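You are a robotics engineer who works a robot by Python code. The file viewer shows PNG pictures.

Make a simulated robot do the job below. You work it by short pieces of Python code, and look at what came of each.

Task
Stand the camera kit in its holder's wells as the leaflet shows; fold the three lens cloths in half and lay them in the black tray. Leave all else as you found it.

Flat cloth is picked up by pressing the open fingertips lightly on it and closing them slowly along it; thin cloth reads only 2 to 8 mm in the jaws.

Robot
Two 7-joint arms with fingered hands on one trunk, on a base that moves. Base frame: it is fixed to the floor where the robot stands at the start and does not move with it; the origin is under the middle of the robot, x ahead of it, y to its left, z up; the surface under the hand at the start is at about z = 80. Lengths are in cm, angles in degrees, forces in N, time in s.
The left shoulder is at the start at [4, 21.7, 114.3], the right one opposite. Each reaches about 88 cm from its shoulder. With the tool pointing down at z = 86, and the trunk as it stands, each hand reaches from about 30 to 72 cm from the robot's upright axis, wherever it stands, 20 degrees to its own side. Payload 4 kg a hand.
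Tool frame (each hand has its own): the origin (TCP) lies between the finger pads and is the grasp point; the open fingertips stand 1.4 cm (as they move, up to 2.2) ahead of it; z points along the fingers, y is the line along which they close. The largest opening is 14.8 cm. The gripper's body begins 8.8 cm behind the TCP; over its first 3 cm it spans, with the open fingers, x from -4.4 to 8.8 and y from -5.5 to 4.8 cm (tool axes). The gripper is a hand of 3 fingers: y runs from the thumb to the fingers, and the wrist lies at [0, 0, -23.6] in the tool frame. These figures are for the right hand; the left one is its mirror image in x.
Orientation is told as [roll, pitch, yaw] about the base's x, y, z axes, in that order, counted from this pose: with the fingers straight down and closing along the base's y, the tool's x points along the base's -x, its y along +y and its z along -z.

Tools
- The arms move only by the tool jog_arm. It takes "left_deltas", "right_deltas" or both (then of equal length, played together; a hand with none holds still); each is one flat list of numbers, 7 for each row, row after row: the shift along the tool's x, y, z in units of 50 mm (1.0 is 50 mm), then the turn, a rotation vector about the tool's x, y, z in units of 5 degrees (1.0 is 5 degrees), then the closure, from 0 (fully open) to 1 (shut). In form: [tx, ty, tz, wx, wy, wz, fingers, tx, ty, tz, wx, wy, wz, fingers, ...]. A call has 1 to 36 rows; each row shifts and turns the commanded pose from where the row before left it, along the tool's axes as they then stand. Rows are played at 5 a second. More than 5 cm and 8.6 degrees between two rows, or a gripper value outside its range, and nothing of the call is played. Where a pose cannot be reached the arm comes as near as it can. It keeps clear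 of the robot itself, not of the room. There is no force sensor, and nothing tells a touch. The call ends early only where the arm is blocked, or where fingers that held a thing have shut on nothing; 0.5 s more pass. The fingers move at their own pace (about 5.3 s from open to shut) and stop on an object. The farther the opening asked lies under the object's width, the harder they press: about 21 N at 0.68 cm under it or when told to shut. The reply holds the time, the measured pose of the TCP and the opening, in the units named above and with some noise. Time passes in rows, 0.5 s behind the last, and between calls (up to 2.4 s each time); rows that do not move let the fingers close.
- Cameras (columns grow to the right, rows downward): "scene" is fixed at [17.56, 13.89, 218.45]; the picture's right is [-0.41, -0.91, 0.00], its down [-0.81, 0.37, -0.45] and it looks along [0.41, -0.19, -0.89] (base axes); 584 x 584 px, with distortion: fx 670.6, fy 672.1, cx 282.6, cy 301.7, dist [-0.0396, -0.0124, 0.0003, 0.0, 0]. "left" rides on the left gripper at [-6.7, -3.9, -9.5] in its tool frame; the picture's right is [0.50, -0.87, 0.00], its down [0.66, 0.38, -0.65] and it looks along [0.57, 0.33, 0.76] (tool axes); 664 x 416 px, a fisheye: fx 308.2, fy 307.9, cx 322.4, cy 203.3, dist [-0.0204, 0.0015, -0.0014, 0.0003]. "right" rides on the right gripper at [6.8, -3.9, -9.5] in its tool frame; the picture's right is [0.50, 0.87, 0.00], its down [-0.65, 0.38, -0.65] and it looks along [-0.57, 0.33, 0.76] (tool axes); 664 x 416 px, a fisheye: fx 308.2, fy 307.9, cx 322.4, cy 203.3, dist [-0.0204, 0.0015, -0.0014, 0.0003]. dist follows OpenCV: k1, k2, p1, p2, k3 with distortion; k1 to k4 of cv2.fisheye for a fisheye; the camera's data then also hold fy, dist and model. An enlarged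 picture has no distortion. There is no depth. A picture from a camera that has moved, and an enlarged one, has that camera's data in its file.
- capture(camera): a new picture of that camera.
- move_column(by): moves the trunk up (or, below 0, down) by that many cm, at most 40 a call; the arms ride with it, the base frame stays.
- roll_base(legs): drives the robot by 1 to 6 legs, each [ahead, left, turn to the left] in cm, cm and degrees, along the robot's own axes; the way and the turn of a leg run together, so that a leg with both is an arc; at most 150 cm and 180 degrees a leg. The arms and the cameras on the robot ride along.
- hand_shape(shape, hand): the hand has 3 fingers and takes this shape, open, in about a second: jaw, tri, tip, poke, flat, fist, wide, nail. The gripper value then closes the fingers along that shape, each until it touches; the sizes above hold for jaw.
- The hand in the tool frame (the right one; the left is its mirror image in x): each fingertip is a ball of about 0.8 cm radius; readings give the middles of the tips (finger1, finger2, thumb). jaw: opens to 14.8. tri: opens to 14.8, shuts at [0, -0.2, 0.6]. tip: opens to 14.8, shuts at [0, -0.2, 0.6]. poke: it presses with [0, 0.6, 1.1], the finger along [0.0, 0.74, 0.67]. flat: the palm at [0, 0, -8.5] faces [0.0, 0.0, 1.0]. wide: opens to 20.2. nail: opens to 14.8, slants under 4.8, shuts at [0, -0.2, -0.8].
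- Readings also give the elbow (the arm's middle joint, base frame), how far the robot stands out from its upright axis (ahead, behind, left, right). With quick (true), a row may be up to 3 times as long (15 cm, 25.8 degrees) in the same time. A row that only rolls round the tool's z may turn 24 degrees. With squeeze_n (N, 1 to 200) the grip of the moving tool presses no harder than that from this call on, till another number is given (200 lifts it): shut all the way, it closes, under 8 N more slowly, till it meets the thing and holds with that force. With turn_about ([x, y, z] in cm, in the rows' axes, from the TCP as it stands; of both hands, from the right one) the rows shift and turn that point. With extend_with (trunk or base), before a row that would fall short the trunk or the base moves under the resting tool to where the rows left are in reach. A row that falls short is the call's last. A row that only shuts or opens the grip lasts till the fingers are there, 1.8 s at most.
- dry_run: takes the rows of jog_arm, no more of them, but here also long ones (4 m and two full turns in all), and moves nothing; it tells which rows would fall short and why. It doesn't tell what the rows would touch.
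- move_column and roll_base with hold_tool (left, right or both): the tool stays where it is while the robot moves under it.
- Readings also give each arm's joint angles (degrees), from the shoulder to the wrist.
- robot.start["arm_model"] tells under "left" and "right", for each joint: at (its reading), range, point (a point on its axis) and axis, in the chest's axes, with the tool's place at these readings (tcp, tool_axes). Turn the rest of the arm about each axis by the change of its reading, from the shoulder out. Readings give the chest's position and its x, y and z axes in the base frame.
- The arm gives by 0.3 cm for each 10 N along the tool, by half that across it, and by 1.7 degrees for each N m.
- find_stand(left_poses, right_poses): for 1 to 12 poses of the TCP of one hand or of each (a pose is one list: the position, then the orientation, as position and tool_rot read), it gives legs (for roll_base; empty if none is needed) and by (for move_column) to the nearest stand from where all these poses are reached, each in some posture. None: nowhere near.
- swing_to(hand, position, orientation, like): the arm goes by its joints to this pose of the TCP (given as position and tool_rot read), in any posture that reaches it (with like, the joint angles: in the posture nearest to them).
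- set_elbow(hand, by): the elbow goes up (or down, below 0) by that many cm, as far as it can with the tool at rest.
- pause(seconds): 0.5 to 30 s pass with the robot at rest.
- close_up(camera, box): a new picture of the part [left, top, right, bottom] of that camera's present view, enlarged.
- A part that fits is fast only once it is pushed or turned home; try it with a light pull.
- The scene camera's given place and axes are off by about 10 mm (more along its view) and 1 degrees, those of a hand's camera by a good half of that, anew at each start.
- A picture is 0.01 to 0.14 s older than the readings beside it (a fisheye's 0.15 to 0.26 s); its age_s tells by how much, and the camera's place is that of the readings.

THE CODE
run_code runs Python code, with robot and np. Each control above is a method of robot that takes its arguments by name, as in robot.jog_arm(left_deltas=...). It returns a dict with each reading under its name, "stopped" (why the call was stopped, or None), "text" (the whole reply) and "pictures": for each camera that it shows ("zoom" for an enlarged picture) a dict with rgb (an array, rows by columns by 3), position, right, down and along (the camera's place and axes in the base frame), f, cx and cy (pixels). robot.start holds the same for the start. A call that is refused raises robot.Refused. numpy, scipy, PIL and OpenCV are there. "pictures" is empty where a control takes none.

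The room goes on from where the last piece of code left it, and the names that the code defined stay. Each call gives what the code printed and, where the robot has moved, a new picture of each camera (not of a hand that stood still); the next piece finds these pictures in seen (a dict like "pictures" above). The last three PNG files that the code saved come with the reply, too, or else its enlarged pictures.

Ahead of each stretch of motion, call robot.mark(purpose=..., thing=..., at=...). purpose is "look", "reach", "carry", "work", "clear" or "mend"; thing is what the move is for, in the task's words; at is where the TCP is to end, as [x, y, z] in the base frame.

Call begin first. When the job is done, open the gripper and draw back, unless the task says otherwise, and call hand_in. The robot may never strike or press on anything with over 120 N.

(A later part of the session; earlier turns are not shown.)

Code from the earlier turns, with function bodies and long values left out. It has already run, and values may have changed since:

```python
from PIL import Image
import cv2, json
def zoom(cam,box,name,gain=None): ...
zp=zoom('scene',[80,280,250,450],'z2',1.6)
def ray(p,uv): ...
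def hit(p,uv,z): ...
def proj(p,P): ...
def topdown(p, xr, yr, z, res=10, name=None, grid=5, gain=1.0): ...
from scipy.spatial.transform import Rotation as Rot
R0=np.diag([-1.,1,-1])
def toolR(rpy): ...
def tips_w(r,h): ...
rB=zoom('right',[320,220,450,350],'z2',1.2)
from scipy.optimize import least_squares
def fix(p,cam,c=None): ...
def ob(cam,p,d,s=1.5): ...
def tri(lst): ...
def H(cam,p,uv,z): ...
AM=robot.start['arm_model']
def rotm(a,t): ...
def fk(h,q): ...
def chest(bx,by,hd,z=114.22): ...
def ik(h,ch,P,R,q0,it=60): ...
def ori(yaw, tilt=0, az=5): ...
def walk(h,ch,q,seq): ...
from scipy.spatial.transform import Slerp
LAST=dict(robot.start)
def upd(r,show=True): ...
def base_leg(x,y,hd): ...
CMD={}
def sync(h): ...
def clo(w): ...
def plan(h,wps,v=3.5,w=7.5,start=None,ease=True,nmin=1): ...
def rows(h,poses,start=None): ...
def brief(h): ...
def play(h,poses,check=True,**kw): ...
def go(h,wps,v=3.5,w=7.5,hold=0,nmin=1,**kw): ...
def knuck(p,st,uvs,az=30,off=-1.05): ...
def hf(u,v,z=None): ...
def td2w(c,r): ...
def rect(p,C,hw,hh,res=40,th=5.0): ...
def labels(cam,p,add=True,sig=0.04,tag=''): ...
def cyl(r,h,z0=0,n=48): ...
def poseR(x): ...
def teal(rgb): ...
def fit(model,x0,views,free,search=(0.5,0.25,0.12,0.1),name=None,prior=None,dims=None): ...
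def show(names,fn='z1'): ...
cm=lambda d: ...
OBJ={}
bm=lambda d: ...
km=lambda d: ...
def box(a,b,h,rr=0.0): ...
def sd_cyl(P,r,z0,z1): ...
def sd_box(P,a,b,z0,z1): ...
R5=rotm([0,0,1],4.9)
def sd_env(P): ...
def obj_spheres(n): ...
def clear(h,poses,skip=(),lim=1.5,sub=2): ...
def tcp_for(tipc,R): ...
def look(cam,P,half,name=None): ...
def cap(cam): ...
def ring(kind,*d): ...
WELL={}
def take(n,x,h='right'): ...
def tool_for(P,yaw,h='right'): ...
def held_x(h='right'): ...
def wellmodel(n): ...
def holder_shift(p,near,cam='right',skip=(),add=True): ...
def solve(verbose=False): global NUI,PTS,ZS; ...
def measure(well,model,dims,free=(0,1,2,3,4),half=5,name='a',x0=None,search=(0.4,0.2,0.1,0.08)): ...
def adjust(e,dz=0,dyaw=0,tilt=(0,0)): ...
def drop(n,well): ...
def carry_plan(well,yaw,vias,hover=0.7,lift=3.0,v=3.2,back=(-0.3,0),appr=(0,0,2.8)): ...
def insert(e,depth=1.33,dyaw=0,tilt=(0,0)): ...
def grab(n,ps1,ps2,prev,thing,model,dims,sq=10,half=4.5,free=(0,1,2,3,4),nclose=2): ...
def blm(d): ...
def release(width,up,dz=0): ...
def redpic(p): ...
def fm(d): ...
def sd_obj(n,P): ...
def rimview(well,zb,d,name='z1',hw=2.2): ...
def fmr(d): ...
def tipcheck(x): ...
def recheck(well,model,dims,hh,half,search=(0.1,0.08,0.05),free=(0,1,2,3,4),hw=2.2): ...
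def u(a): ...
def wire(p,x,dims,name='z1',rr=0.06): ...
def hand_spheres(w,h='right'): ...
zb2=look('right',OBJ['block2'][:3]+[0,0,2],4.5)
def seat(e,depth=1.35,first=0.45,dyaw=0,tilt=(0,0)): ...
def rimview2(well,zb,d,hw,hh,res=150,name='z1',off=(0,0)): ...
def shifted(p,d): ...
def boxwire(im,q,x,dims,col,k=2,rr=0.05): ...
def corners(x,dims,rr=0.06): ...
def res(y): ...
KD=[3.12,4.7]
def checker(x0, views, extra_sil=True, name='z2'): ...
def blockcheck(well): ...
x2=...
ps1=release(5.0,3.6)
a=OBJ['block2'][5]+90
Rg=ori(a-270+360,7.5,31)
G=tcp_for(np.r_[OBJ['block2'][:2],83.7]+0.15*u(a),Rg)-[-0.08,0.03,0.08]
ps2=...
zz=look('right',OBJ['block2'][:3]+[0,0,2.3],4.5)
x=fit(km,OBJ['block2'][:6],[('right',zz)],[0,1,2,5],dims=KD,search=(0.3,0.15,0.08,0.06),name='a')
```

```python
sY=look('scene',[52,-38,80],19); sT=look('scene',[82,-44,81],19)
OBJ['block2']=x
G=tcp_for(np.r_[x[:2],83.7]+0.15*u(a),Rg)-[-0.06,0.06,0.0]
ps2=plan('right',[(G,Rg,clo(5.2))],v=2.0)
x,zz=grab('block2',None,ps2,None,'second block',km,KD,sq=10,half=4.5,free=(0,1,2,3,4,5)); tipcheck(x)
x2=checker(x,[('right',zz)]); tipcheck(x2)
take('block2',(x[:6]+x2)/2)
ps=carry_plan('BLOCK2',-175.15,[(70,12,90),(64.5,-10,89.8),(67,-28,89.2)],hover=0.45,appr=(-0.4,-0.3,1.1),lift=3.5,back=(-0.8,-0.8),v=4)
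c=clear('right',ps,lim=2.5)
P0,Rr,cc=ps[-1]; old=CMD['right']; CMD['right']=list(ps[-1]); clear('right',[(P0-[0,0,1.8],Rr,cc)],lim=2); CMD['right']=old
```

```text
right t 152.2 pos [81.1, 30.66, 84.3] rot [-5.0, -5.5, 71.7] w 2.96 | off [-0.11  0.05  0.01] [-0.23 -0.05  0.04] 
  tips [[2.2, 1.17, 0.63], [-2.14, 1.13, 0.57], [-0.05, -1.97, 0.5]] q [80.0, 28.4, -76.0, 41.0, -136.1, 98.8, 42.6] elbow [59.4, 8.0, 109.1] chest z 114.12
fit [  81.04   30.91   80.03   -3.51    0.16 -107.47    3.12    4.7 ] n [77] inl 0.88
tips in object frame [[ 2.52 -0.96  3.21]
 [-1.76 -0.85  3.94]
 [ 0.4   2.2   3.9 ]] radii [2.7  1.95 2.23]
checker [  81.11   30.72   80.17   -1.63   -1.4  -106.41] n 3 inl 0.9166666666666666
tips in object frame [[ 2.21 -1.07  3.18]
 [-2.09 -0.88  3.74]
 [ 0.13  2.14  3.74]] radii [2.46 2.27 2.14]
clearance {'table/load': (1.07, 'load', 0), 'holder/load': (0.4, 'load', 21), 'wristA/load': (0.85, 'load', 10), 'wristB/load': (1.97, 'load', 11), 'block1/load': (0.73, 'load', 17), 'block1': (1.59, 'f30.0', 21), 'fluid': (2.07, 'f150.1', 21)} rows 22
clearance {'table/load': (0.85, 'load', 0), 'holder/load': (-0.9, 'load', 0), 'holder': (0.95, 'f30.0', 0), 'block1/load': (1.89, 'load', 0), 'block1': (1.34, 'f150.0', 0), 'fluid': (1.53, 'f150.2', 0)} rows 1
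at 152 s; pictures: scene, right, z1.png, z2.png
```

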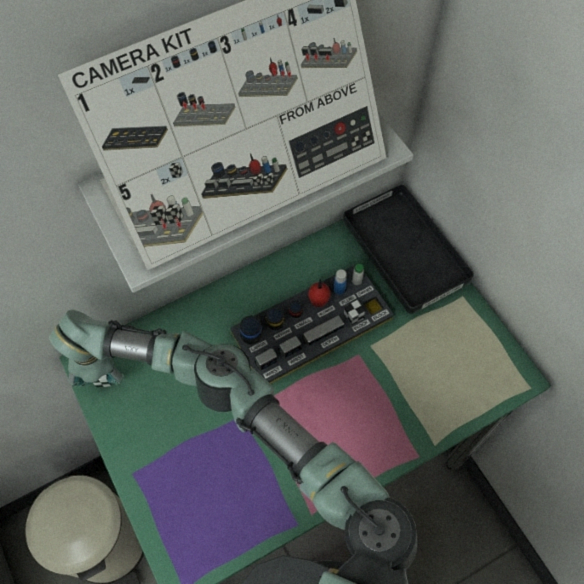

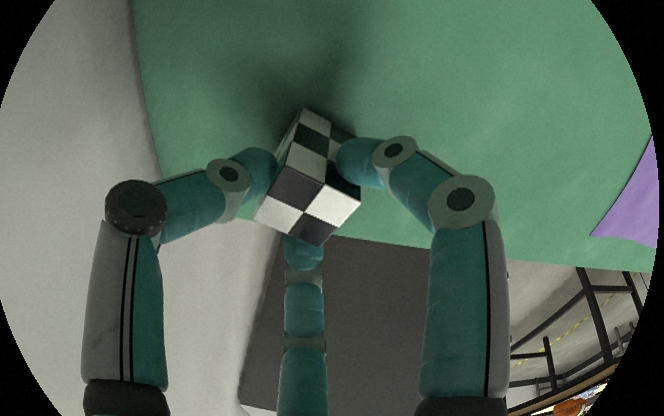

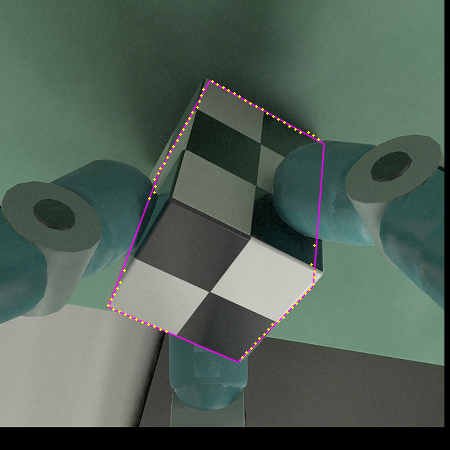

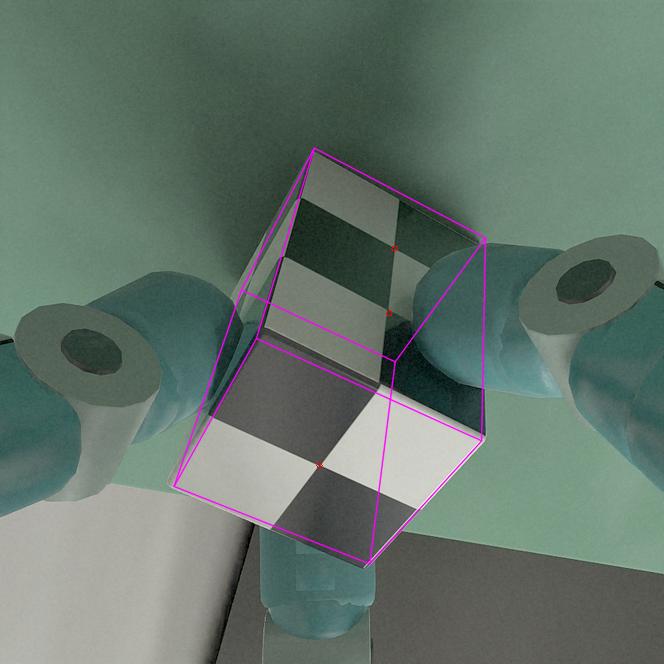

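```python
qh=fix(zz,'right'); f0=corners(x2,[3.12,3.12,4.7],0.02)
obsc=[(264,328),(487,438),(368,568),(169,485)]; keys=[(sx,sy,1) for sx in(1,-1) for sy in(1,-1)]
pk={min(keys,key=lambda k:np.linalg.norm(proj(qh,f0(*k))[0]-o)):o for o in obsc}
kb=min([(sx,sy,0) for sx in(1,-1) for sy in(1,-1)],key=lambda k:np.linalg.norm(proj(qh,f0(*k))[0]-[314,149])); pk[kb]=(314,149)
s=least_squares(lambda y:np.ravel([proj(qh,corners(y,[3.12,3.12,4.7],0.02)(*k))[0]-v for k,v in pk.items()]),x2); print(s.x,s.cost)
x2=checker(s.x,[('right',zz)]); tipcheck(x2)
x=fit(km,x2,[('right',zz)],[0,1,2,3,4,5],dims=KD,search=(0.08,0.06,0.05),name='a'); tipcheck(x); show('a')
take('block2',(x[:6]+x2)/2)
ps=carry_plan('BLOCK2',-175.15,[(69,12,90.3),(64,-10,90.3),(66.5,-29,89.6)],hover=0.45,appr=(-0.4,-0.3,1.1),lift=3.5,back=(-0.8,-0.8),v=4)
c=clear('right',ps,lim=2.5)
```

```text
[  81.15   30.7    80.37    0.97   -2.21 -108.14] 0.9688735733130945
checker [  81.19   30.65   80.51    1.76   -2.43 -108.41] n 4 inl 0.9285714285714286
tips in object frame [[ 2.02 -1.11  2.98]
 [-2.31 -1.07  3.27]
 [-0.21  2.02  3.4 ]] radii [2.3  2.54 2.03]
fit [  81.2    30.81   80.27    0.86   -2.54 -108.55    3.12    4.7 ] n [76] inl 1.00
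tips in object frame [[ 2.21 -1.04  3.2 ]
 [-2.12 -1.    3.55]
 [-0.02  2.09  3.64]] radii [2.44 2.34 2.09]
clearance {'table/load': (1.36, 'load', 0), 'holder/load': (0.4, 'load', 21), 'wristA/load': (1.69, 'load', 9), 'block1/load': (1.57, 'load', 17), 'block1': (1.43, 'f30.0', 21), 'fluid': (1.39, 'f150.1', 21), 'swab': (2.11, 'f150.1', 21)} rows 22
at 152 s; pictures: z2.png, z1.png
```

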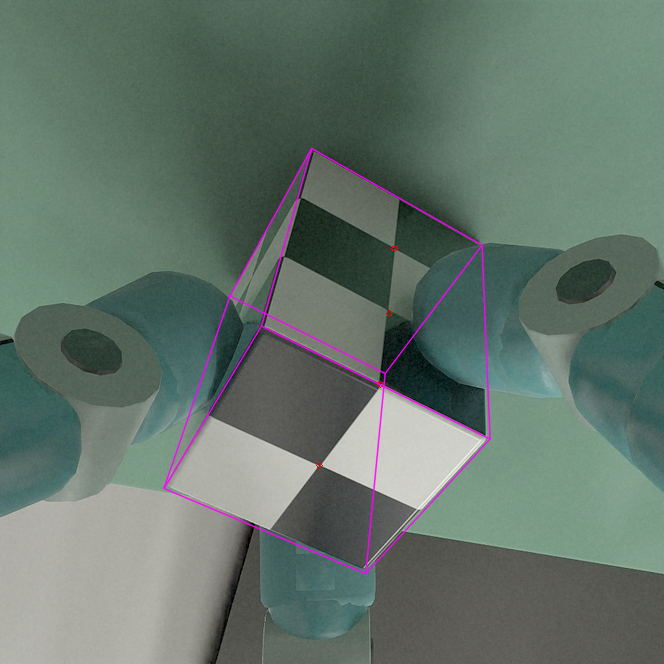

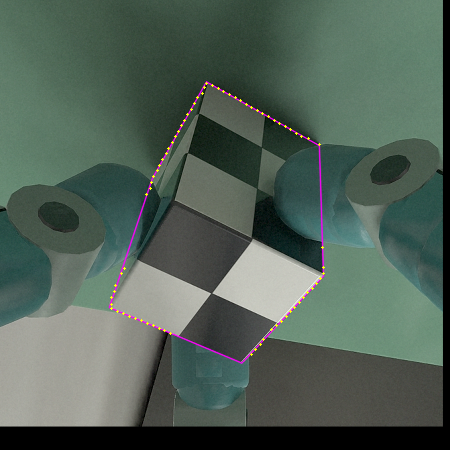

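```python
take('block2',x)
ps=carry_plan('BLOCK2',-175.15,[(69,12,90.3),(64,-10,90.3),(66.5,-29,89.6)],hover=0.45,appr=(-0.4,-0.3,1.1),lift=3.5,back=(-0.8,-0.8),v=4)
P0,Rr,cc=ps[-1]; old=CMD['right']; CMD['right']=list(ps[-1]); clear('right',[(P0-[0,0,1.8],Rr,cc)],lim=2); CMD['right']=old
robot.mark(purpose='carry',thing='second block',at=[71.9,-30,85])
r=play('right',ps)
p=cap('right'); d=holder_shift(p,WELL['BLOCK2'][:3],skip=['BLOCK2'],add=False)
zz=look('right',held_x()[:3]+[0,0,2.3],4.5); print('expected',held_x()[:3]-WELL['BLOCK2'][:3]-d)
x=fit(km,held_x(),[('right',zz)],[0,1,2,3,4,5],dims=KD,search=(0.12,0.08,0.06,0.05),name='a'); tipcheck(x); show('a','z2'); print(x[:3]-WELL['BLOCK2'][:3]-d)
rimview2('BLOCK2',look('right',WELL['BLOCK2'][:3],3),d,2.6,2.6,res=120)
wire(zz,[x],[3.12,3.12,4.7],'z3',0.01)
```

```text
clearance {'table/load': (0.85, 'load', 0), 'holder/load': (-0.9, 'load', 0), 'holder': (0.94, 'f30.0', 0), 'block1/load': (1.89, 'load', 0), 'block1': (1.29, 'f30.0', 0), 'fluid': (1.04, 'f150.2', 0)} rows 1
right t 157.3 pos [71.95, -29.82, 86.79] rot [-3.0, -3.6, 4.9] w 2.83 | off [-0.06 -0.09  0.06] [-0.17  0.27 -0.03] 
  tips [[2.03, 1.22, 0.59], [-2.14, 1.13, 0.57], [-0.03, -1.73, 0.44]] q [67.4, 107.4, -85.1, 84.8, -109.9, 84.3, 81.1] elbow [43.7, -34.81, 117.7] chest z 114.32
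lL(-0.06,-0.06)  lW1(-0.04,-0.08)  lW2(-0.05,-0.07)  lB2(-0.01,-0.02)
holder shift [-0.02 -0.01 -0.02] n 4
expected [ 0.07 -0.09  0.42]
fit [  72.03  -29.84   82.75   -1.87   -0.77 -175.08    3.12    4.7 ] n [53] inl 1.00
tips in object frame [[ 2.03 -1.11  3.32]
 [-2.14 -1.01  3.56]
 [-0.01  1.84  3.64]] radii [2.31 2.36 1.84]
[ 0.12 -0.2   0.41]
at 157 s; pictures: scene, right, z2.png, z1.png, z3.png
```

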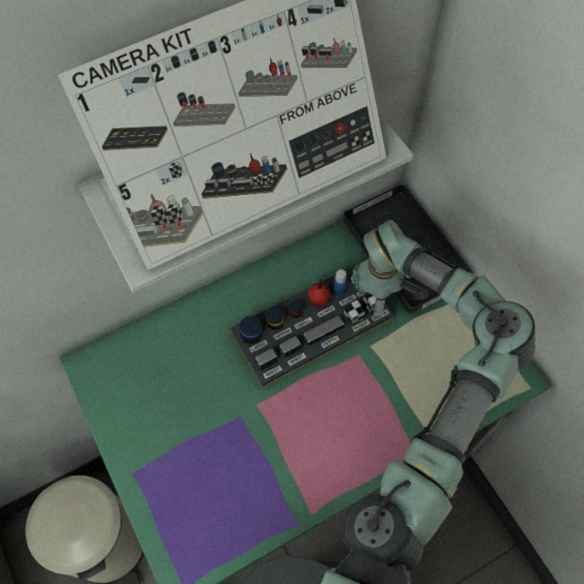

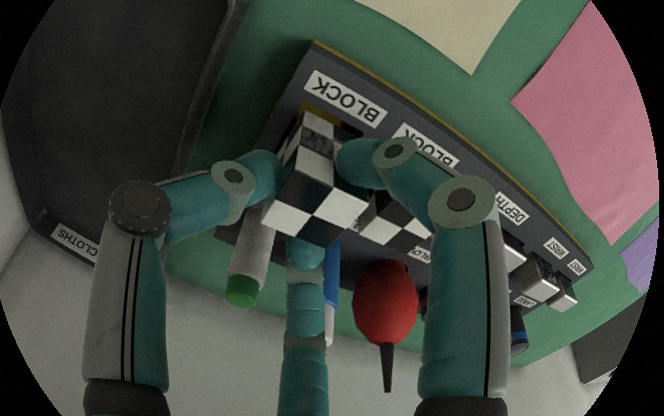

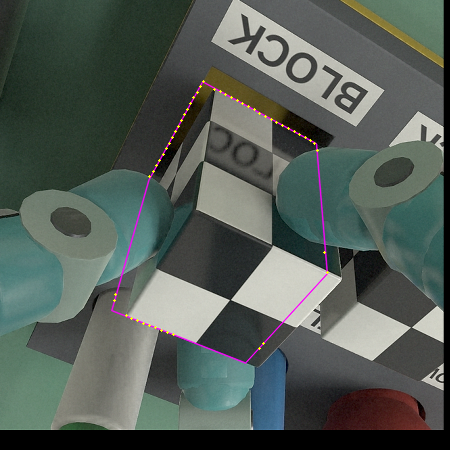

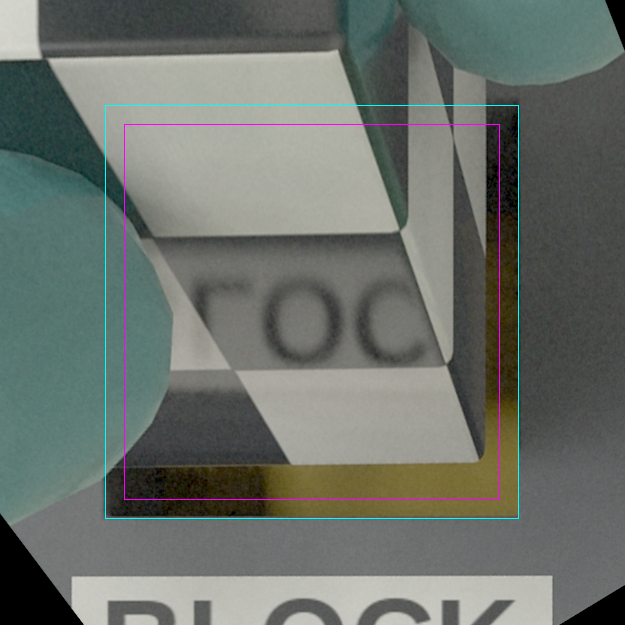

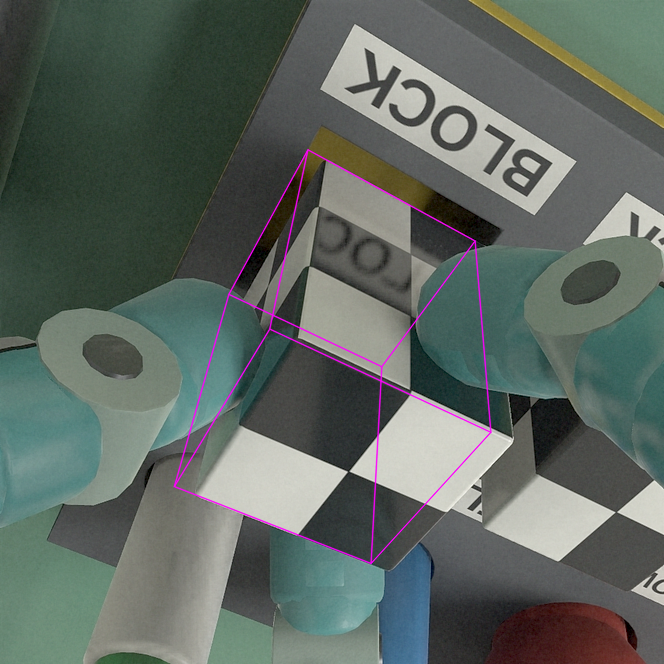

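```python
qh=fix(zz,'right'); f0=corners(x,[3.12,3.12,4.7],0.02)
obsc=[(293,339),(513,438),(389,571),(195,494)]
pk={min(keys,key=lambda k:np.linalg.norm(proj(qh,f0(*k))[0]-o)):o for o in obsc}
kb=min([(sx,sy,0) for sx in(1,-1) for sy in(1,-1)],key=lambda k:np.linalg.norm(proj(qh,f0(*k))[0]-[325,160])); pk[kb]=(325,160)
s=least_squares(lambda y:np.ravel([proj(qh,corners(y,[3.12,3.12,4.7],0.02)(*k))[0]-v for k,v in pk.items()]),x[:6]); print(s.x,s.cost)
x=fit(km,s.x,[('right',zz)],[0,1,2,3,4,5],dims=KD,search=(0.06,0.05),name='a'); tipcheck(x); show('a','z2'); e=x[:3]-WELL['BLOCK2'][:3]-d; print(e)
if np.linalg.norm(e[:2]-[0.14,0.0])<0.09:
    take('block2',x)
    ok=seat([(e[0]+0.14)/2,e[1]/2+0.02,e[2]],depth=1.35,dyaw=-175.15-x[5],tilt=x[3:5]*0.8)
    zs_=look('scene',held_x()[:3]+[0,0,1.5],6.5,'z1'); print(held_x())
```

```text
[  71.96  -29.56   82.82   -1.7    -1.33 -174.88] 3.7666316311256947
fit [  72.    -29.58   82.77   -2.27   -1.31 -175.61    3.12    4.7 ] n [76] inl 1.00
tips in object frame [[ 2.   -0.79  3.31]
 [-2.17 -0.73  3.51]
 [-0.07  2.14  3.58]] radii [2.15 2.29 2.14]
[0.09 0.06 0.44]
right t 159.4 pos [71.86, -29.94, 85.92] rot [-0.9, -3.0, 5.2] w 2.86 | off [-0.11 -0.03  0.09] [ 0.05 -0.01 -0.07] 
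  tips [[2.11, 1.09, 0.62], [-2.07, 1.22, 0.58], [-0.03, -1.73, 0.44]] q [67.9, 107.0, -87.1, 82.6, -106.4, 82.8, 78.5] elbow [43.9, -34.7, 117.5] chest z 114.32
lag 0.026938799286028825
right t 160.4 pos [71.91, -29.92, 85.06] rot [-0.9, -3.0, 5.2] w 2.82 | off [-0.06 -0.01  0.13] [ 0.05 -0.01 -0.07] 
  tips [[2.11, 1.09, 0.62], [-2.17, 1.16, 0.67], [-0.03, -1.73, 0.44]] q [68.0, 106.5, -88.6, 82.2, -105.6, 81.0, 79.1] elbow [44.1, -34.6, 117.3] chest z 114.32
[  71.9   -29.53   81.05   -0.23   -0.54 -175.2 ]
at 160 s; pictures: scene, right, z2.png, z1.png
```

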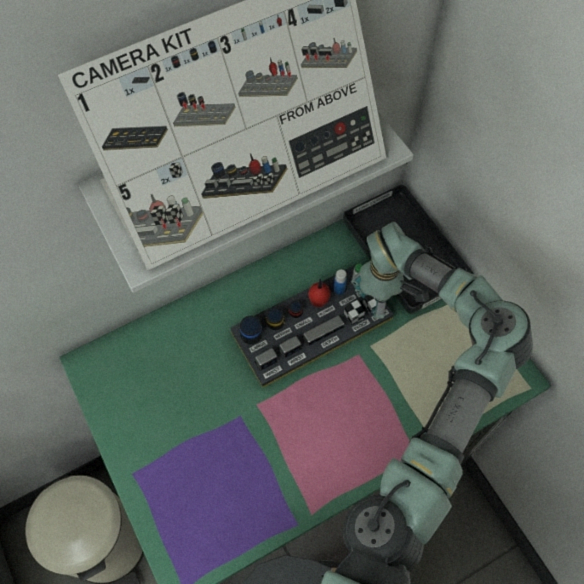

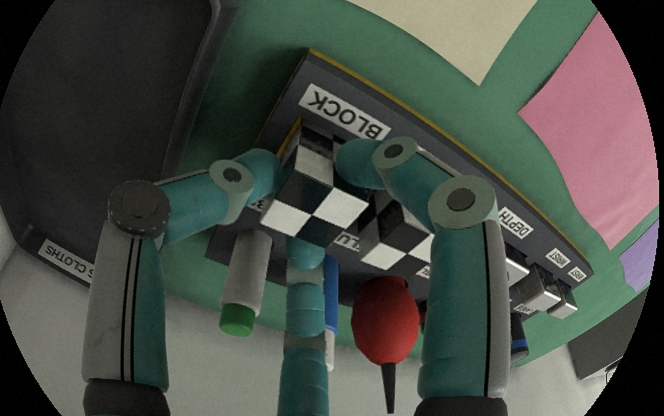

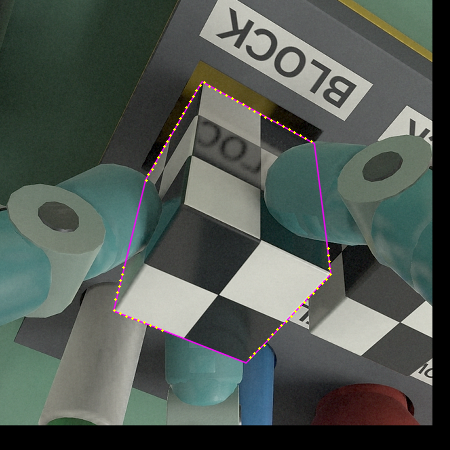

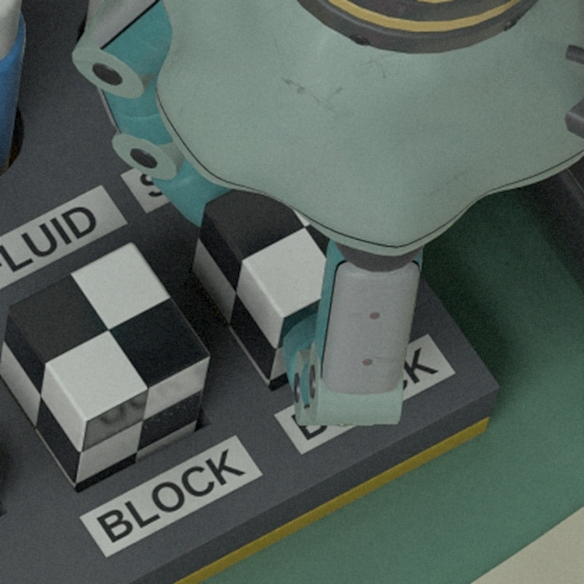

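```python
zt1=zoom('right',[0,0,260,280],'z3',1.8)
imT=topdown(fix(sT,'scene'),(62,102),(-58,-30),83,25,None,grid=2,gain=2.5)
imY=topdown(fix(sY,'scene'),(34,70),(-58,-20),80.25,25,None,grid=2,gain=1.4)
Image.fromarray(imT).save('z1.png'); Image.fromarray(imY).save('z2.png')
def cmask(rgb,col):
    h=cv2.cvtColor(cv2.GaussianBlur(rgb,(0,0),1.2),cv2.COLOR_RGB2HSV).astype(int); Hh,S_,V=h[...,0],h[...,1],h[...,2]
    if col=='yellow': return (Hh>15)&(Hh<42)&(S_>25)&(S_<110)&(V>50)
    if col=='pink': return ((Hh>155)|(Hh<4))&(S_>55)&(S_<175)&(V>45)
    return (Hh>118)&(Hh<148)&(S_>60)&(V>35)
def outline(p,col,xr,yr,z=80.25,cam='scene',res=20):
    im=topdown(fix(p,cam),xr,yr,z,res,None,grid=0); m=cv2.morphologyEx(cmask(im,col).astype(np.uint8),cv2.MORPH_OPEN,np.ones((5,5),np.uint8))
    c=max(cv2.findContours(m,cv2.RETR_EXTERNAL,cv2.CHAIN_APPROX_NONE)[0],key=cv2.contourArea)[:,0]
    return np.c_[xr[1]-c[:,1]/res,yr[1]-c[:,0]/res],cv2.contourArea(c)/res**2
def quad(C):
    L=C@R5[:2,:2]; return {n:C[np.argmax(L@s)] for n,s in dict(FL=(1,1),FR=(1,-1),NR=(-1,-1),NL=(-1,1)).items()}
CY,A=outline(sY,'yellow',(34,70),(-58,-20)); print(quad(CY),A)
L=CY@R5[:2,:2]; 
for xx in np.arange(38,61,3): k=np.abs(L[:,0]-xx)<0.1; print(xx,L[k,1].min(),L[k,1].max())
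```

```text
{'FL': array([ 64.2 , -25.15]), 'FR': array([ 66.3 , -49.75]), 'NR': array([ 41.4, -51.6]), 'NL': array([ 39.3 , -26.95])} 613.01375
38 -54.95481452564041 -30.29807858093771
41 -54.95770812484791 -30.45896566688759
44 -55.16841247560734 -30.461859266095097
47 -55.57411503944808 -30.432018985120532
50 -55.83036580886018 -30.575822686442937
53 -55.77917129710127 -30.840615148168776
56 -55.54152026457479 -30.947414123152242
59 -55.336603112230385 -30.796585081774246
at 160 s; pictures: z3.png, z1.png, z2.png
```

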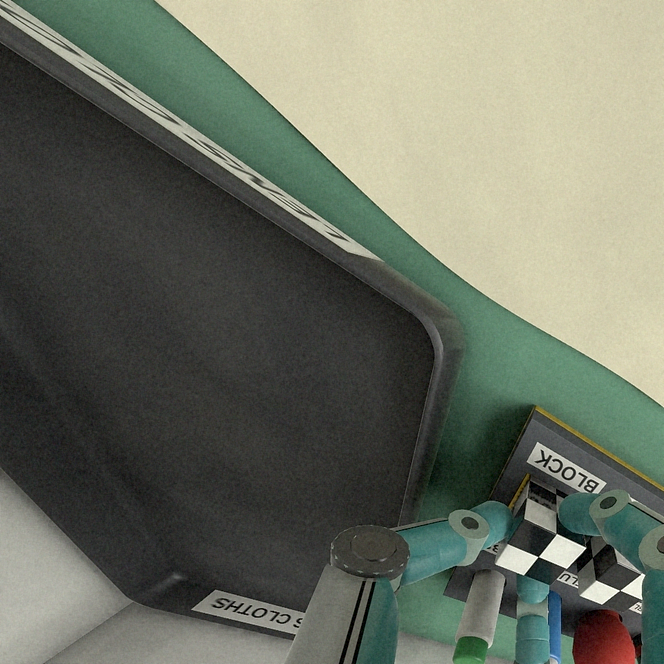

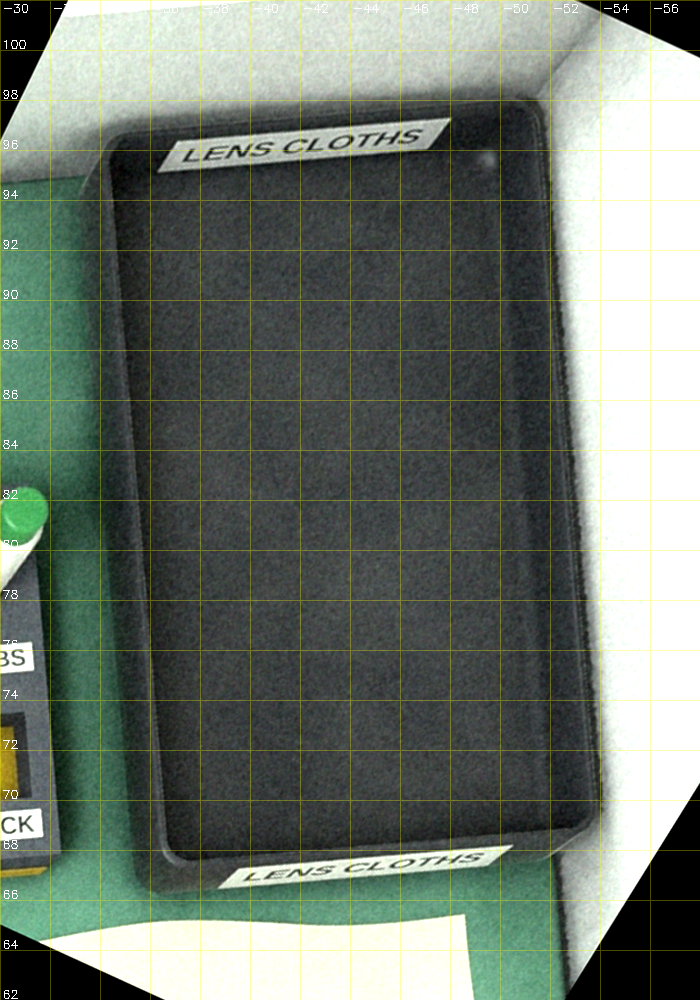

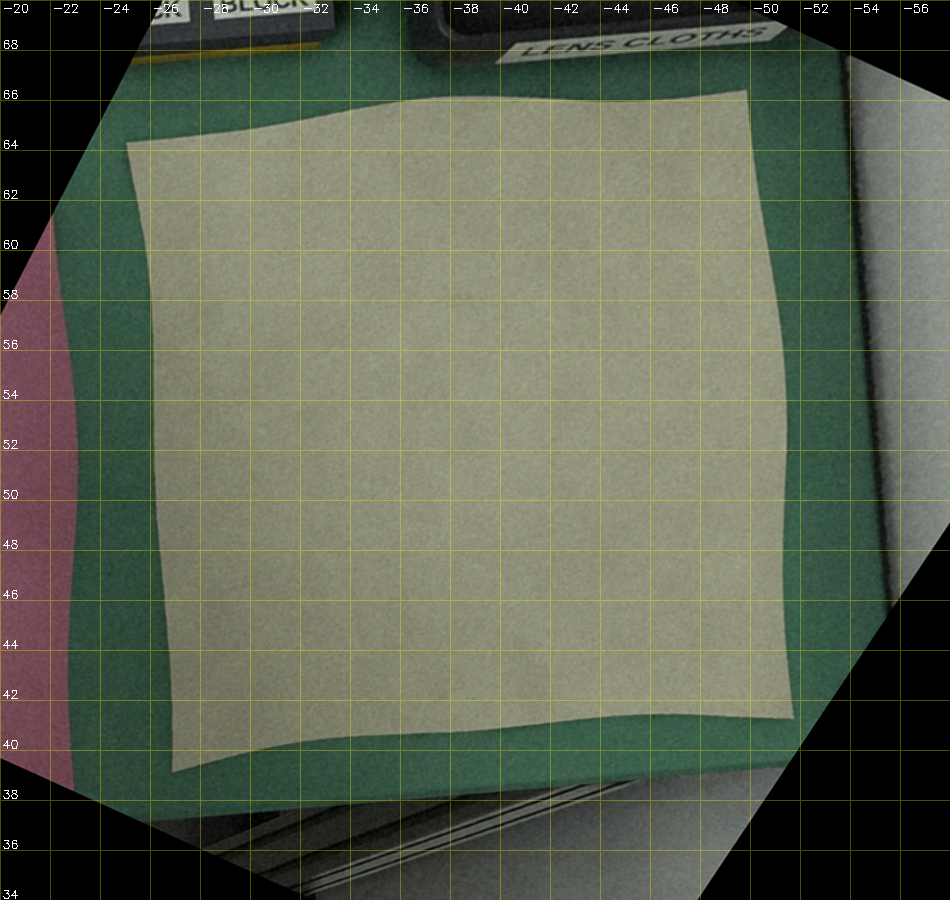

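```python
qs=fix(sT,'scene')
for z in (82.5,83,83.5,84): print(z,'hand: left inner rim',(H('right',zt1,[(430,400),(412,480)],z)@R5)[:,1],'near inner rim',(H('right',zt1,[(100,113),(350,277)],z)@R5)[:,0],
   '| scene',(hit(qs,proj(qs,[[70,-36.35,83],[90,-34.65,83]]),z)@R5)[:,1],(hit(qs,proj(qs,[[67.6,-38,83],[68.75,-52,83]]),z)@R5)[:,0])
print('rim corners',np.array([[96.4,-34.4,83],[97.8,-51.3,83],[68.9,-53.5,83],[67.6,-36.6,83]])@R5)
print('floor far/right',hit(qs,proj(qs,[[95.3,-44,83],[82,-50.6,83]]),80.5)@R5)
def TW(xt,yt,z): return R5@np.array([xt,yt,z],float)
def swiv_ik(h,ch,P,R,phi,q0):
    # phi: elbow elevation round the shoulder-wrist line (0 = level, outward)
    c,Rc=ch; Pl=Rc.T@(np.array(P)-c); Rl=Rc.T@R; S=np.array(AM[h]['point'][1]); W=Pl-23.6*Rl[:,2]
    d=W-S; L=np.linalg.norm(d); d/=L; out=np.cross(d,[0,0,1])*(1 if h=='right' else -1); out/=np.linalg.norm(out); up=np.cross(out,d)*(1 if h=='right' else -1)
    nrm=-np.sin(np.radians(phi))*out+np.cos(np.radians(phi))*up; e=np.cos(np.radians(phi))*out+np.sin(np.radians(phi))*up
    q=np.array(q0,float); lim=np.array(AM[h]['range'])
    for _ in range(80):
        p,r,pts,axs=fk(h,q); err=np.r_[Pl-p,20*Rot.from_matrix(Rl@r.T).as_rotvec(),-nrm@(pts[3]-S)]
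        if np.linalg.norm(err)<0.02: break
        Je=np.r_[np.cross(axs[:3],pts[3]-pts[:3])@nrm,0,0,0,0]
        J=np.vstack([np.cross(axs,p-pts).T,20*axs.T,Je]); dq=np.degrees(J.T@np.linalg.solve(J@J.T+0.5*np.eye(7),err)); dq*=min(1,12/np.abs(dq).max()); q=q+dq; q[3]=max(q[3],4)
    q=(q+180)%360-180; p,r,pts,axs=fk(h,q)
    return q,np.linalg.norm(Pl-p),pts@Rc.T+c,np.min(np.minimum(q-lim[:,0],lim[:,1]-q))
def arm_spheres(h,pts,P,R,w=0.6):
    S,N=hand_spheres(w,h); C=[S[:,:3]@R.T+P]; rad=list(S[:,3]); N=list(N)
    for t in np.linspace(0,1,7)[:-1]: C.append([pts[1]*(1-t)+pts[3]*t]); rad.append(5.5 if t>0 else 7); N.append('upper')
    C.append([pts[3]]); rad.append(6.5); N.append('elbow')
    for t in (0.25,0.5,0.75): C.append([pts[3]*(1-t)+pts[5]*t]); rad.append(5); N.append('fore')
    return np.vstack(C),np.array(rad),N
def sd_env(P):
    L=P@R5; d={}
    d['backwall']=94.2-L[:,0]; d['rightwall']=L[:,1]+59.8
    d['shelf']=sd_box(L-[84,-14.8,0],23.5,51,126,170)
    d['table']=sd_box(L-[64,-14.5,0],58.5,90,70,80.15)
    d['holder']=sd_box((P-[74.0,-15.6,0])@R5,15,33,80,82.35)
    t=L-[78.5,-50.9,0]; d['trayrim']=np.hypot(sd_box(np.c_[t[:,:2],np.zeros(len(t))],29,17.4,-50,50),np.maximum(P[:,2]-83.2,0))-0.2
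    return d
def two_check(A,B=None,lim=4):
    out={}
    for nm,(C,rad,N) in (('R',A),('L',B)):
        D=sd_env(C); D['parts']=np.min([sd_obj(n,C) for n in OBJ],0)
        for k,dd in D.items():
            dd=dd-rad; j=np.argmin(dd)
            if dd[j]<lim and k!='table': out[nm+':'+k]=(round(float(dd[j]),1),N[j])
    M=np.linalg.norm(A[0][:,None]-B[0][None],axis=2)-A[1][:,None]-B[1][None]; i,j=np.unravel_index(np.argmin(M),M.shape)
    if M[i,j]<lim: out['arms']=(round(float(M[i,j]),1),A[2][i],B[2][j])
    return out
drop('block2','BLOCK2')
QR=[100,70,-110,80,-110,90,-130]; QL=[100,50,-90,80,-120,100,0]
def need_tilt(h,ch,P,az,Lmax=62.8,tmin=5):
    S=ch[0]+ch[1]@np.array(AM[h]['point'][1])
    for t in np.arange(tmin,70,1):
        if np.linalg.norm(P-23.6*ori(0,t,az)[:,2]-S)<=Lmax: return t
    return 70
def test(st,phiR,cz=114.25,yR=215,yL=95):
    ch=chest(*st,cz); print('stand',st,cz,'shoulders',ch[0]+ch[1]@np.array(AM['left']['point'][1]),ch[0]+ch[1]@np.array(AM['right']['point'][1]))
    K=[('pink',TW(40,-14.2,81.5),TW(58.4,-14.2,81.5),5,5),('yellow',TW(40.2,-42.9,81.5),TW(58.6,-42.9,81.5),5,5),('via',TW(53,-44,97),TW(71.4,-45,97),-10,-30),('start',TW(68.5,-45,96),TW(86.9,-45,96),-15,-32),('end',TW(68.5,-54.5,83.5),TW(86.9,-54.5,83.5),-22,-35)]
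    for nm,PR,PL,aR,aL in K:
        tR=need_tilt('right',ch,PR,aR); tL=need_tilt('left',ch,PL,aL); RR=ori(yR,tR,aR); RL=ori(yL,tL,aL)
        q1,e1,p1,m1=swiv_ik('right',ch,PR,RR,phiR,QR); q2,e2,p2,m2=swiv_ik('left',ch,PL,RL,10,QL)
        print(' ',nm,'tilt',tR,tL,'err %.1f %.1f'%(e1,e2),'qR',np.round(q1),'qL',np.round(q2),two_check(arm_spheres('right',p1,PR,RR),arm_spheres('left',p2,PL,RL)))
test((9,-14,-45),50); test((9,-14,-35),50); test((8.7,-10,-38),45,108)
```

```text
82.5 hand: left inner rim [-42.29 -42.25] near inner rim [64.24 64.24] | scene [-42.4  -42.42] [64.27 64.22]
83 hand: left inner rim [-42.15 -42.12] near inner rim [64.12 64.12] | scene [-42.2  -42.21] [64.11 64.06]
83.5 hand: left inner rim [-42.02 -41.99] near inner rim [64.   64.01] | scene [-41.99 -42.01] [63.94 63.89]
84 hand: left inner rim [-41.88 -41.85] near inner rim [63.89 63.89] | scene [-41.79 -41.8 ] [63.77 63.72]
rim corners [[ 93.11 -42.51  83.  ]
 [ 93.06 -59.47  83.  ]
 [ 64.08 -59.19  83.  ]
 [ 64.23 -42.24  83.  ]]
floor far/right [[ 92.54 -53.19  80.5 ]
 [ 78.46 -58.73  80.5 ]]
stand (9, -14, -45) 114.25 shoulders [ 27.19  -1.89 114.36] [ -3.43 -32.51 114.34]
  pink tilt 5 5 err 0.0 0.0 qR [ 117.  -43. -119.   94.  -86.   49.  -56.] qL [  71.   82.  -91.  132. -139.   94.   75.] {'L:holder': (2.4, 'f270.1')}
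  yellow tilt 5 5 err 0.0 0.0 qR [ 110.   -9. -135.  100.  -87.   45.  -87.] qL [  87.   35. -103.   91. -125.   92.   81.] {'R:rightwall': (-0.1, 'elbow'), 'L:trayrim': (0.9, 'f270.1')}
  via tilt 5 5 err 0.0 0.0 qR [ 117.  -18. -126.   61.  -67.   77. -129.] qL [ 101.   33. -103.   61. -114.  103.   45.] {'L:shelf': (0.5, 'wrist')}
  start tilt 35 25 err 0.0 0.0 qR [ 106.  -30. -130.   40.  -78.   51. -114.] qL [  96.   33. -102.   39. -110.   77.   36.] {'L:backwall': (3.2, 'f270.2'), 'L:shelf': (2.1, 'wrist')}
  end tilt 48 47 err 0.0 0.0 qR [  89.  -25. -142.   39. -110.   31.  -81.] qL [  78.   26.  -98.   38. -127.   38.   73.] {'R:rightwall': (1.5, 'f150.2'), 'R:trayrim': (-0.6, 'f270.2'), 'L:rightwall': (2.2, 'f150.2'), 'L:trayrim': (2.1, 'f150.1'), 'arms': (3.6, 'cam', 'wrist')}
stand (9, -14, -35) 114.25 shoulders [ 24.81   1.09 114.36] [ -0.03 -34.39 114.34]
  pink tilt 5 5 err 0.0 0.0 qR [ 115.  -36. -122.  100.  -90.   48.  -46.] qL [  84.   66. -103.  126. -136.   93.   75.] {'L:holder': (2.4, 'f270.1')}
  yellow tilt 5 5 err 0.0 0.0 qR [ 112.    1. -138.  109.  -95.   43.  -74.] qL [  87.   21. -103.   80. -123.   92.   74.] {'R:rightwall': (-2.2, 'elbow'), 'L:trayrim': (0.9, 'f270.1')}
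  via tilt 5 5 err 0.0 0.0 qR [ 120.   -6. -129.   74.  -68.   71. -119.] qL [  98.   14. -100.   42. -114.  105.   34.] {'R:rightwall': (3.3, 'elbow'), 'L:shelf': (0.5, 'wrist')}
  start tilt 25 35 err 0.0 0.0 qR [ 107.  -21. -132.   40.  -73.   63. -123.] qL [  94.   22. -101.   40. -112.   64.   45.] {'L:backwall': (3.9, 'f270.2'), 'arms': (3.8, 'cam', 'wrist')}
  end tilt 33 70 err 0.0 0.0 qR [  93.  -16. -140.   39.  -82.   43. -112.] qL [  71.   10. -100.   27.  173.   19.  138.] {'R:rightwall': (1.2, 'f150.2'), 'R:trayrim': (0.4, 'f270.2'), 'L:rightwall': (2.5, 'f150.1'), 'L:holder': (2.9, 'wrist'), 'L:trayrim': (0.5, 'cam'), 'L:parts': (0.2, 'wrist'), 'arms': (-3.3, 'cam', 'wrist')}
stand (8.7, -10, -38) 108 shoulders [ 25.28   4.24 108.11] [ -1.38 -29.89 108.09]
  pink tilt 5 5 err 0.0 0.0 qR [ 119.  -27. -114.  104.  -90.   56.  -56.] qL [ 100.   64. -110.  127. -127.   96.   77.] {'L:holder': (2.4, 'f270.1')}
  yellow tilt 5 5 err 0.0 0.0 qR [ 116.    7. -132.  106.  -87.   53.  -93.] qL [  92.   19. -101.   76. -120.   98.   70.] {'R:rightwall': (-0.8, 'elbow'), 'L:trayrim': (0.9, 'f270.1')}
  via tilt 5 11 err 0.0 0.0 qR [ 120.   -6. -123.   64.  -72.   85. -133.] qL [ 104.   14. -100.   41. -116.  106.   36.] {'L:shelf': (1.2, 'wrist'), 'arms': (3.7, 'wrist', 'wrist')}
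  start tilt 31 39 err 0.0 0.0 qR [ 110.  -19. -125.   40.  -78.   63. -125.] qL [  99.   21. -101.   38. -113.   65.   46.] {'arms': (3.3, 'cam', 'wrist')}
  end tilt 37 70 err 0.0 0.0 qR [  96.  -14. -133.   38.  -85.   45. -117.] qL [  77.   13. -100.   32. -171.   25.  121.] {'R:rightwall': (1.2, 'f150.2'), 'R:trayrim': (0.0, 'f270.2'), 'L:rightwall': (2.5, 'f150.1'), 'L:holder': (2.9, 'wrist'), 'L:trayrim': (0.5, 'cam'), 'L:parts': (0.2, 'wrist'), 'arms': (-3.4, 'cam', 'wrist')}
at 160 s; pictures: none, as the robot has not moved
```

```python
from scipy.optimize import differential_evolution
import time as _t
def rz(a): c,s=np.cos(np.radians(a)),np.sin(np.radians(a)); return np.array([[c,-s,0],[s,c,0],[0,0,1]])
def ry(a): c,s=np.cos(np.radians(a)),np.sin(np.radians(a)); return np.array([[c,0,s],[0,1,0],[-s,0,c]])
def ori2(yaw,t,az): return rz(az)@ry(-t)@rz(yaw-az)@R0
HS={h:hand_spheres(1.5,h) for h in('left','right')}
OB=np.array([[*OBJ[n][:2],r_,top] for n,r_,top in(('swab',1.1,88.5),('fluid',1.3,89.4),('blower',2.4,88.2),('blower',.5,91.8),('block1',2.2,85.6),('block2',2.2,85.6))])
def fast_arm(h,S,hd,P,R,phi):
    W=P-23.6*R[:,2]; d=W-S; L=np.linalg.norm(d); d=d/L; sg=1 if h=='right' else -1
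    out=np.cross(d,[0,0,1])*sg; out/=np.linalg.norm(out); up=np.cross(out,d)*sg
    a=(36.65**2+L*L-27.9**2)/(2*L); off=np.sqrt(max(36.65**2-a*a,0)); E=S+a*d+off*(np.cos(np.radians(phi))*out+np.sin(np.radians(phi))*up)
    Sx=HS[h][0]; C=np.vstack([Sx[:,:3]@R.T+P,S,(S+E)/2,E,E*.67+W*.33,E*.33+W*.67]); rad=np.r_[Sx[:,3],7,5.5,6.3,5,5]
    outw=np.degrees(np.arcsin(((E-S)/36.65)@(rz(hd)@[0,-sg,0])))
    return C,rad,L,outw
NF=27
def margins(C,rad):
    L=C@R5; m={}
    sc=np.r_[np.full(NF,2.0),np.ones(len(rad)-NF)]
    m['rw']=((L[:,1]+59.8-rad)*sc).min(); m['bw']=((94.2-L[:,0]-rad)*sc).min()
    m['shelf']=(sd_box(L-[84,-14.8,0],23.5,51,126,170)-rad).min()*0.7
    t=L-[78.45,-50.55,0]; m['rim']=((np.hypot(sd_box(np.c_[t[:,:2],np.zeros(len(t))],29.2,17.3,-50,50),np.maximum(C[:,2]-83.4,0))-0.15-rad)*sc).min()
    dd=np.hypot(np.maximum(np.linalg.norm(C[:,None,:2]-OB[None,:,:2],axis=2)-OB[:,2],0),np.maximum(C[:,None,2]-OB[:,3],0))-rad[:,None]; m['parts']=dd.min()
    m['floor']=((C[:,2]-81-rad)*sc).min()
    return m
def evalu(v,KEY,cfg,verb=False):
    by,hd,cz,phiR,phiL=v[:5]; bx=(34.9-26.3-by*0.0854)/0.9963; c,Rc=np.array([bx,by,cz]),rz(hd)
    SL=c+Rc@[4.3,21.45,0]; SR=c+Rc@[4.3,-21.85,0]; worst=99
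    for k,(PN,PF) in enumerate(KEY):
        tR,aR,tL,aL=v[7+4*k:11+4*k]; PR,PL=(PN,PF) if cfg=='Rnear' else (PF,PN)
        A=fast_arm('right',SR,hd,PR,ori2(v[5],tR,aR),phiR); B=fast_arm('left',SL,hd,PL,ori2(v[6],tL,aL),phiL)
        m={'R'+k_:x_ for k_,x_ in margins(*A[:2]).items()}; m.update({'L'+k_:x_ for k_,x_ in margins(*B[:2]).items()})
        m['arms']=(np.linalg.norm(A[0][NF::1,None]-B[0][None,NF::1],axis=2)-A[1][NF:,None]-B[1][None,NF:]).min()
        m['Rreach']=(63.3-A[2])*2+3; m['Lreach']=(63.3-B[2])*2+3; m['Rj2']=(A[3]+12)/2+3; m['Lj2']=(B[3]+12)/2+3
        worst=min(worst,min(m.values()))
        if verb: print(k,'R tilt/az %.0f %.0f L %.0f %.0f'%(tR,aR,tL,aL),'L',round(A[2],1),round(B[2],1),'out',round(A[3]),round(B[3]),{a:round(float(b),1) for a,b in m.items() if b<4.5})
    if verb: print('base',round(bx,1),np.round(v[:7],1))
    return -worst+0.012*(np.sum(v[7::2]))/len(KEY)
KEY=[(TW(69.3,-44,94),TW(86.2,-44,94)),(TW(69.3,-53.5,84),TW(86.2,-53.5,84))]
for cfg in ('Rnear','Rfar'):
    t0=_t.time()
    b=[(-28,-5),(-55,15),(100,120),(-60,55),(-30,40),(200,230),(80,110)]+[(5,55),(-60,10),(5,58),(-70,0)]*2
    s=differential_evolution(evalu,b,args=(KEY,cfg),maxiter=70,popsize=8,seed=1,polish=False,tol=1e-4,mutation=(0.4,0.8),recombination=0.9)
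    print(cfg,s.fun,_t.time()-t0); evalu(s.x,KEY,cfg,True)
```

```text
code101:14: RuntimeWarning: invalid value encountered in arcsin
  outw=np.degrees(np.arcsin(((E-S)/36.65)@(rz(hd)@[0,-sg,0])))
Rnear -0.9681707557167721 13.194580316543579
0 R tilt/az 33 -2 L 25 -28 L 59.2 63.9 out -14 12 {'Rrw': 1.8, 'Lbw': 4.0, 'Lshelf': 2.8, 'Lreach': 1.8, 'Rj2': 1.8}
1 R tilt/az 33 -25 L 41 -29 L 61.4 63.9 out -14 5 {'Rrw': 1.9, 'Rrim': 2.6, 'Rfloor': 1.8, 'Lfloor': 1.8, 'arms': 1.8, 'Lreach': 1.8, 'Rj2': 1.9}
base 10.0 [-15.7 -34.9 107.4 -18.5  13.  212.4  80.1]
Rfar -0.7451235817068992 11.902263641357422
0 R tilt/az 32 10 L 31 -68 L 64.0 58.5 out -4 -2 {'Rshelf': 4.5, 'arms': 1.6, 'Rreach': 1.6}
1 R tilt/az 31 -3 L 39 -70 L 64.0 61.4 out 1 -14 {'Rrw': 1.5, 'Rrim': 3.5, 'Rfloor': 2.1, 'Lrim': 1.5, 'Lparts': 1.8, 'Lfloor': 1.5, 'arms': 1.5, 'Rreach': 1.5, 'Lj2': 2.1}
base 10.7 [-23.8  -1.8 105.8  54.7  17.9 220.6 108.3]
at 160 s; pictures: none, as the robot has not moved
```

```python
ps1=release(5.0,3.6)
def tips_at(P,R,w):
    r=w/2+0.8; return np.array([[r*np.cos(np.radians(a)),r*np.sin(np.radians(a)),0.6] for a in(30,150,270)])@R.T+P
def pinch_pose(M,R,w,pair):
    # TCP such that the middle of two tips is at M
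    t=tips_at(np.zeros(3),R,w); return np.array(M)-t[list(pair)].mean(0)
Rg=ori(-55.1,5,94.9); pair=(1,2)
M=TW(49.3,-32.1,80.95); G=pinch_pose(M,Rg,4.4,pair)-[-0.1,0,0.1]; print(G,tips_at(G,Rg,4.4)@R5)
ps2=plan('right',[(ps1[-1][0]+[-3,0,0.8],None,None),(G+[1.5,0,4.5],Rg,clo(4.4)),(G+[0,0,1.0],Rg,clo(4.4))],v=3.5,start=ps1[-1])
ps2+=[(G+[0,0,0.45],Rg,clo(4.4))]*2
c=clear('right',ps1+ps2,lim=2.5)
print(robot.dry_run(right_deltas=rows('right',ps1+ps2+plan('right',[(TW(49.3,-43,91),ori(-55,0),None),(TW(49.3,-53.5,82),ori(-55,8,-85),None)],start=ps2[-1])))['text'])
```

```text
[ 51.84 -26.33  81.58] [[ 49.4  -27.63  81.24]
 [ 52.   -32.11  80.85]
 [ 46.8  -32.11  80.85]]
clearance {'table': (0.25, 'f150.0', 15), 'holder': (0.91, 'f30.0', 0), 'trayrim': (2.01, 'f270.0', 0), 'block1': (1.54, 'f150.0', 0), 'block2': (0.35, 'f30.0', 0), 'fluid': (0.81, 'f150.2', 0), 'swab': (1.72, 'f150.1', 0)} rows 17
every row is in reach
right fingertips at the last pose, as now bent (base frame): [[53.3, -46.9, 81.2], [55.7, -50.3, 81.7], [52.1, -50.2, 81.8]]
at 160 s; pictures: scene
```

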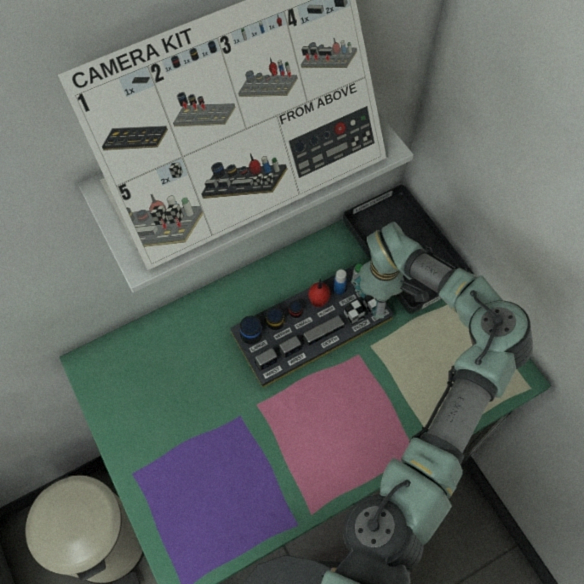

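```python
robot.mark(purpose='clear',thing='second block',at=[float(v) for v in ps1[-1][0]]); play('right',ps1)
robot.mark(purpose='reach',thing='yellow lens cloth',at=[float(v) for v in G]); play('right',ps2)
print(tips_w(LAST,'right')@R5)
zk=look('scene',[74,-16,84],20,'z1')
zz=look('right',M,7,'z2')
```

```text
right t 162.4 pos [71.91, -29.97, 88.63] rot [-0.9, -3.0, 5.3] w 4.93 | off [-0.06 -0.06  0.1 ] [ 0.05 -0.01  0.03] 
  tips [[2.87, 1.57, 0.62], [-2.85, 1.76, 0.64], [-0.03, -3.31, 0.54]] q [65.8, 108.1, -81.3, 82.9, -108.0, 87.7, 76.4] elbow [43.5, -34.9, 118.3] chest z 114.32
right t 165.6 pos [51.74, -26.34, 82.17] rot [2.2, 4.3, -55.1] w 4.35 | off [-0.1  -0.01  0.14] [-0.2   0.23 -0.07] 
  tips [[2.67, 1.51, 0.67], [-2.62, 1.51, 0.57], [-0.03, -2.9, 0.59]] q [84.5, 131.7, -107.4, 121.1, -116.3, 80.0, 153.6] elbow [28.4, -40.0, 115.8] chest z 114.48
[[ 49.28 -27.55  81.76]
 [ 51.91 -32.13  81.46]
 [ 46.8  -32.08  81.47]]
at 166 s; pictures: scene, right, z1.png, z2.png
```

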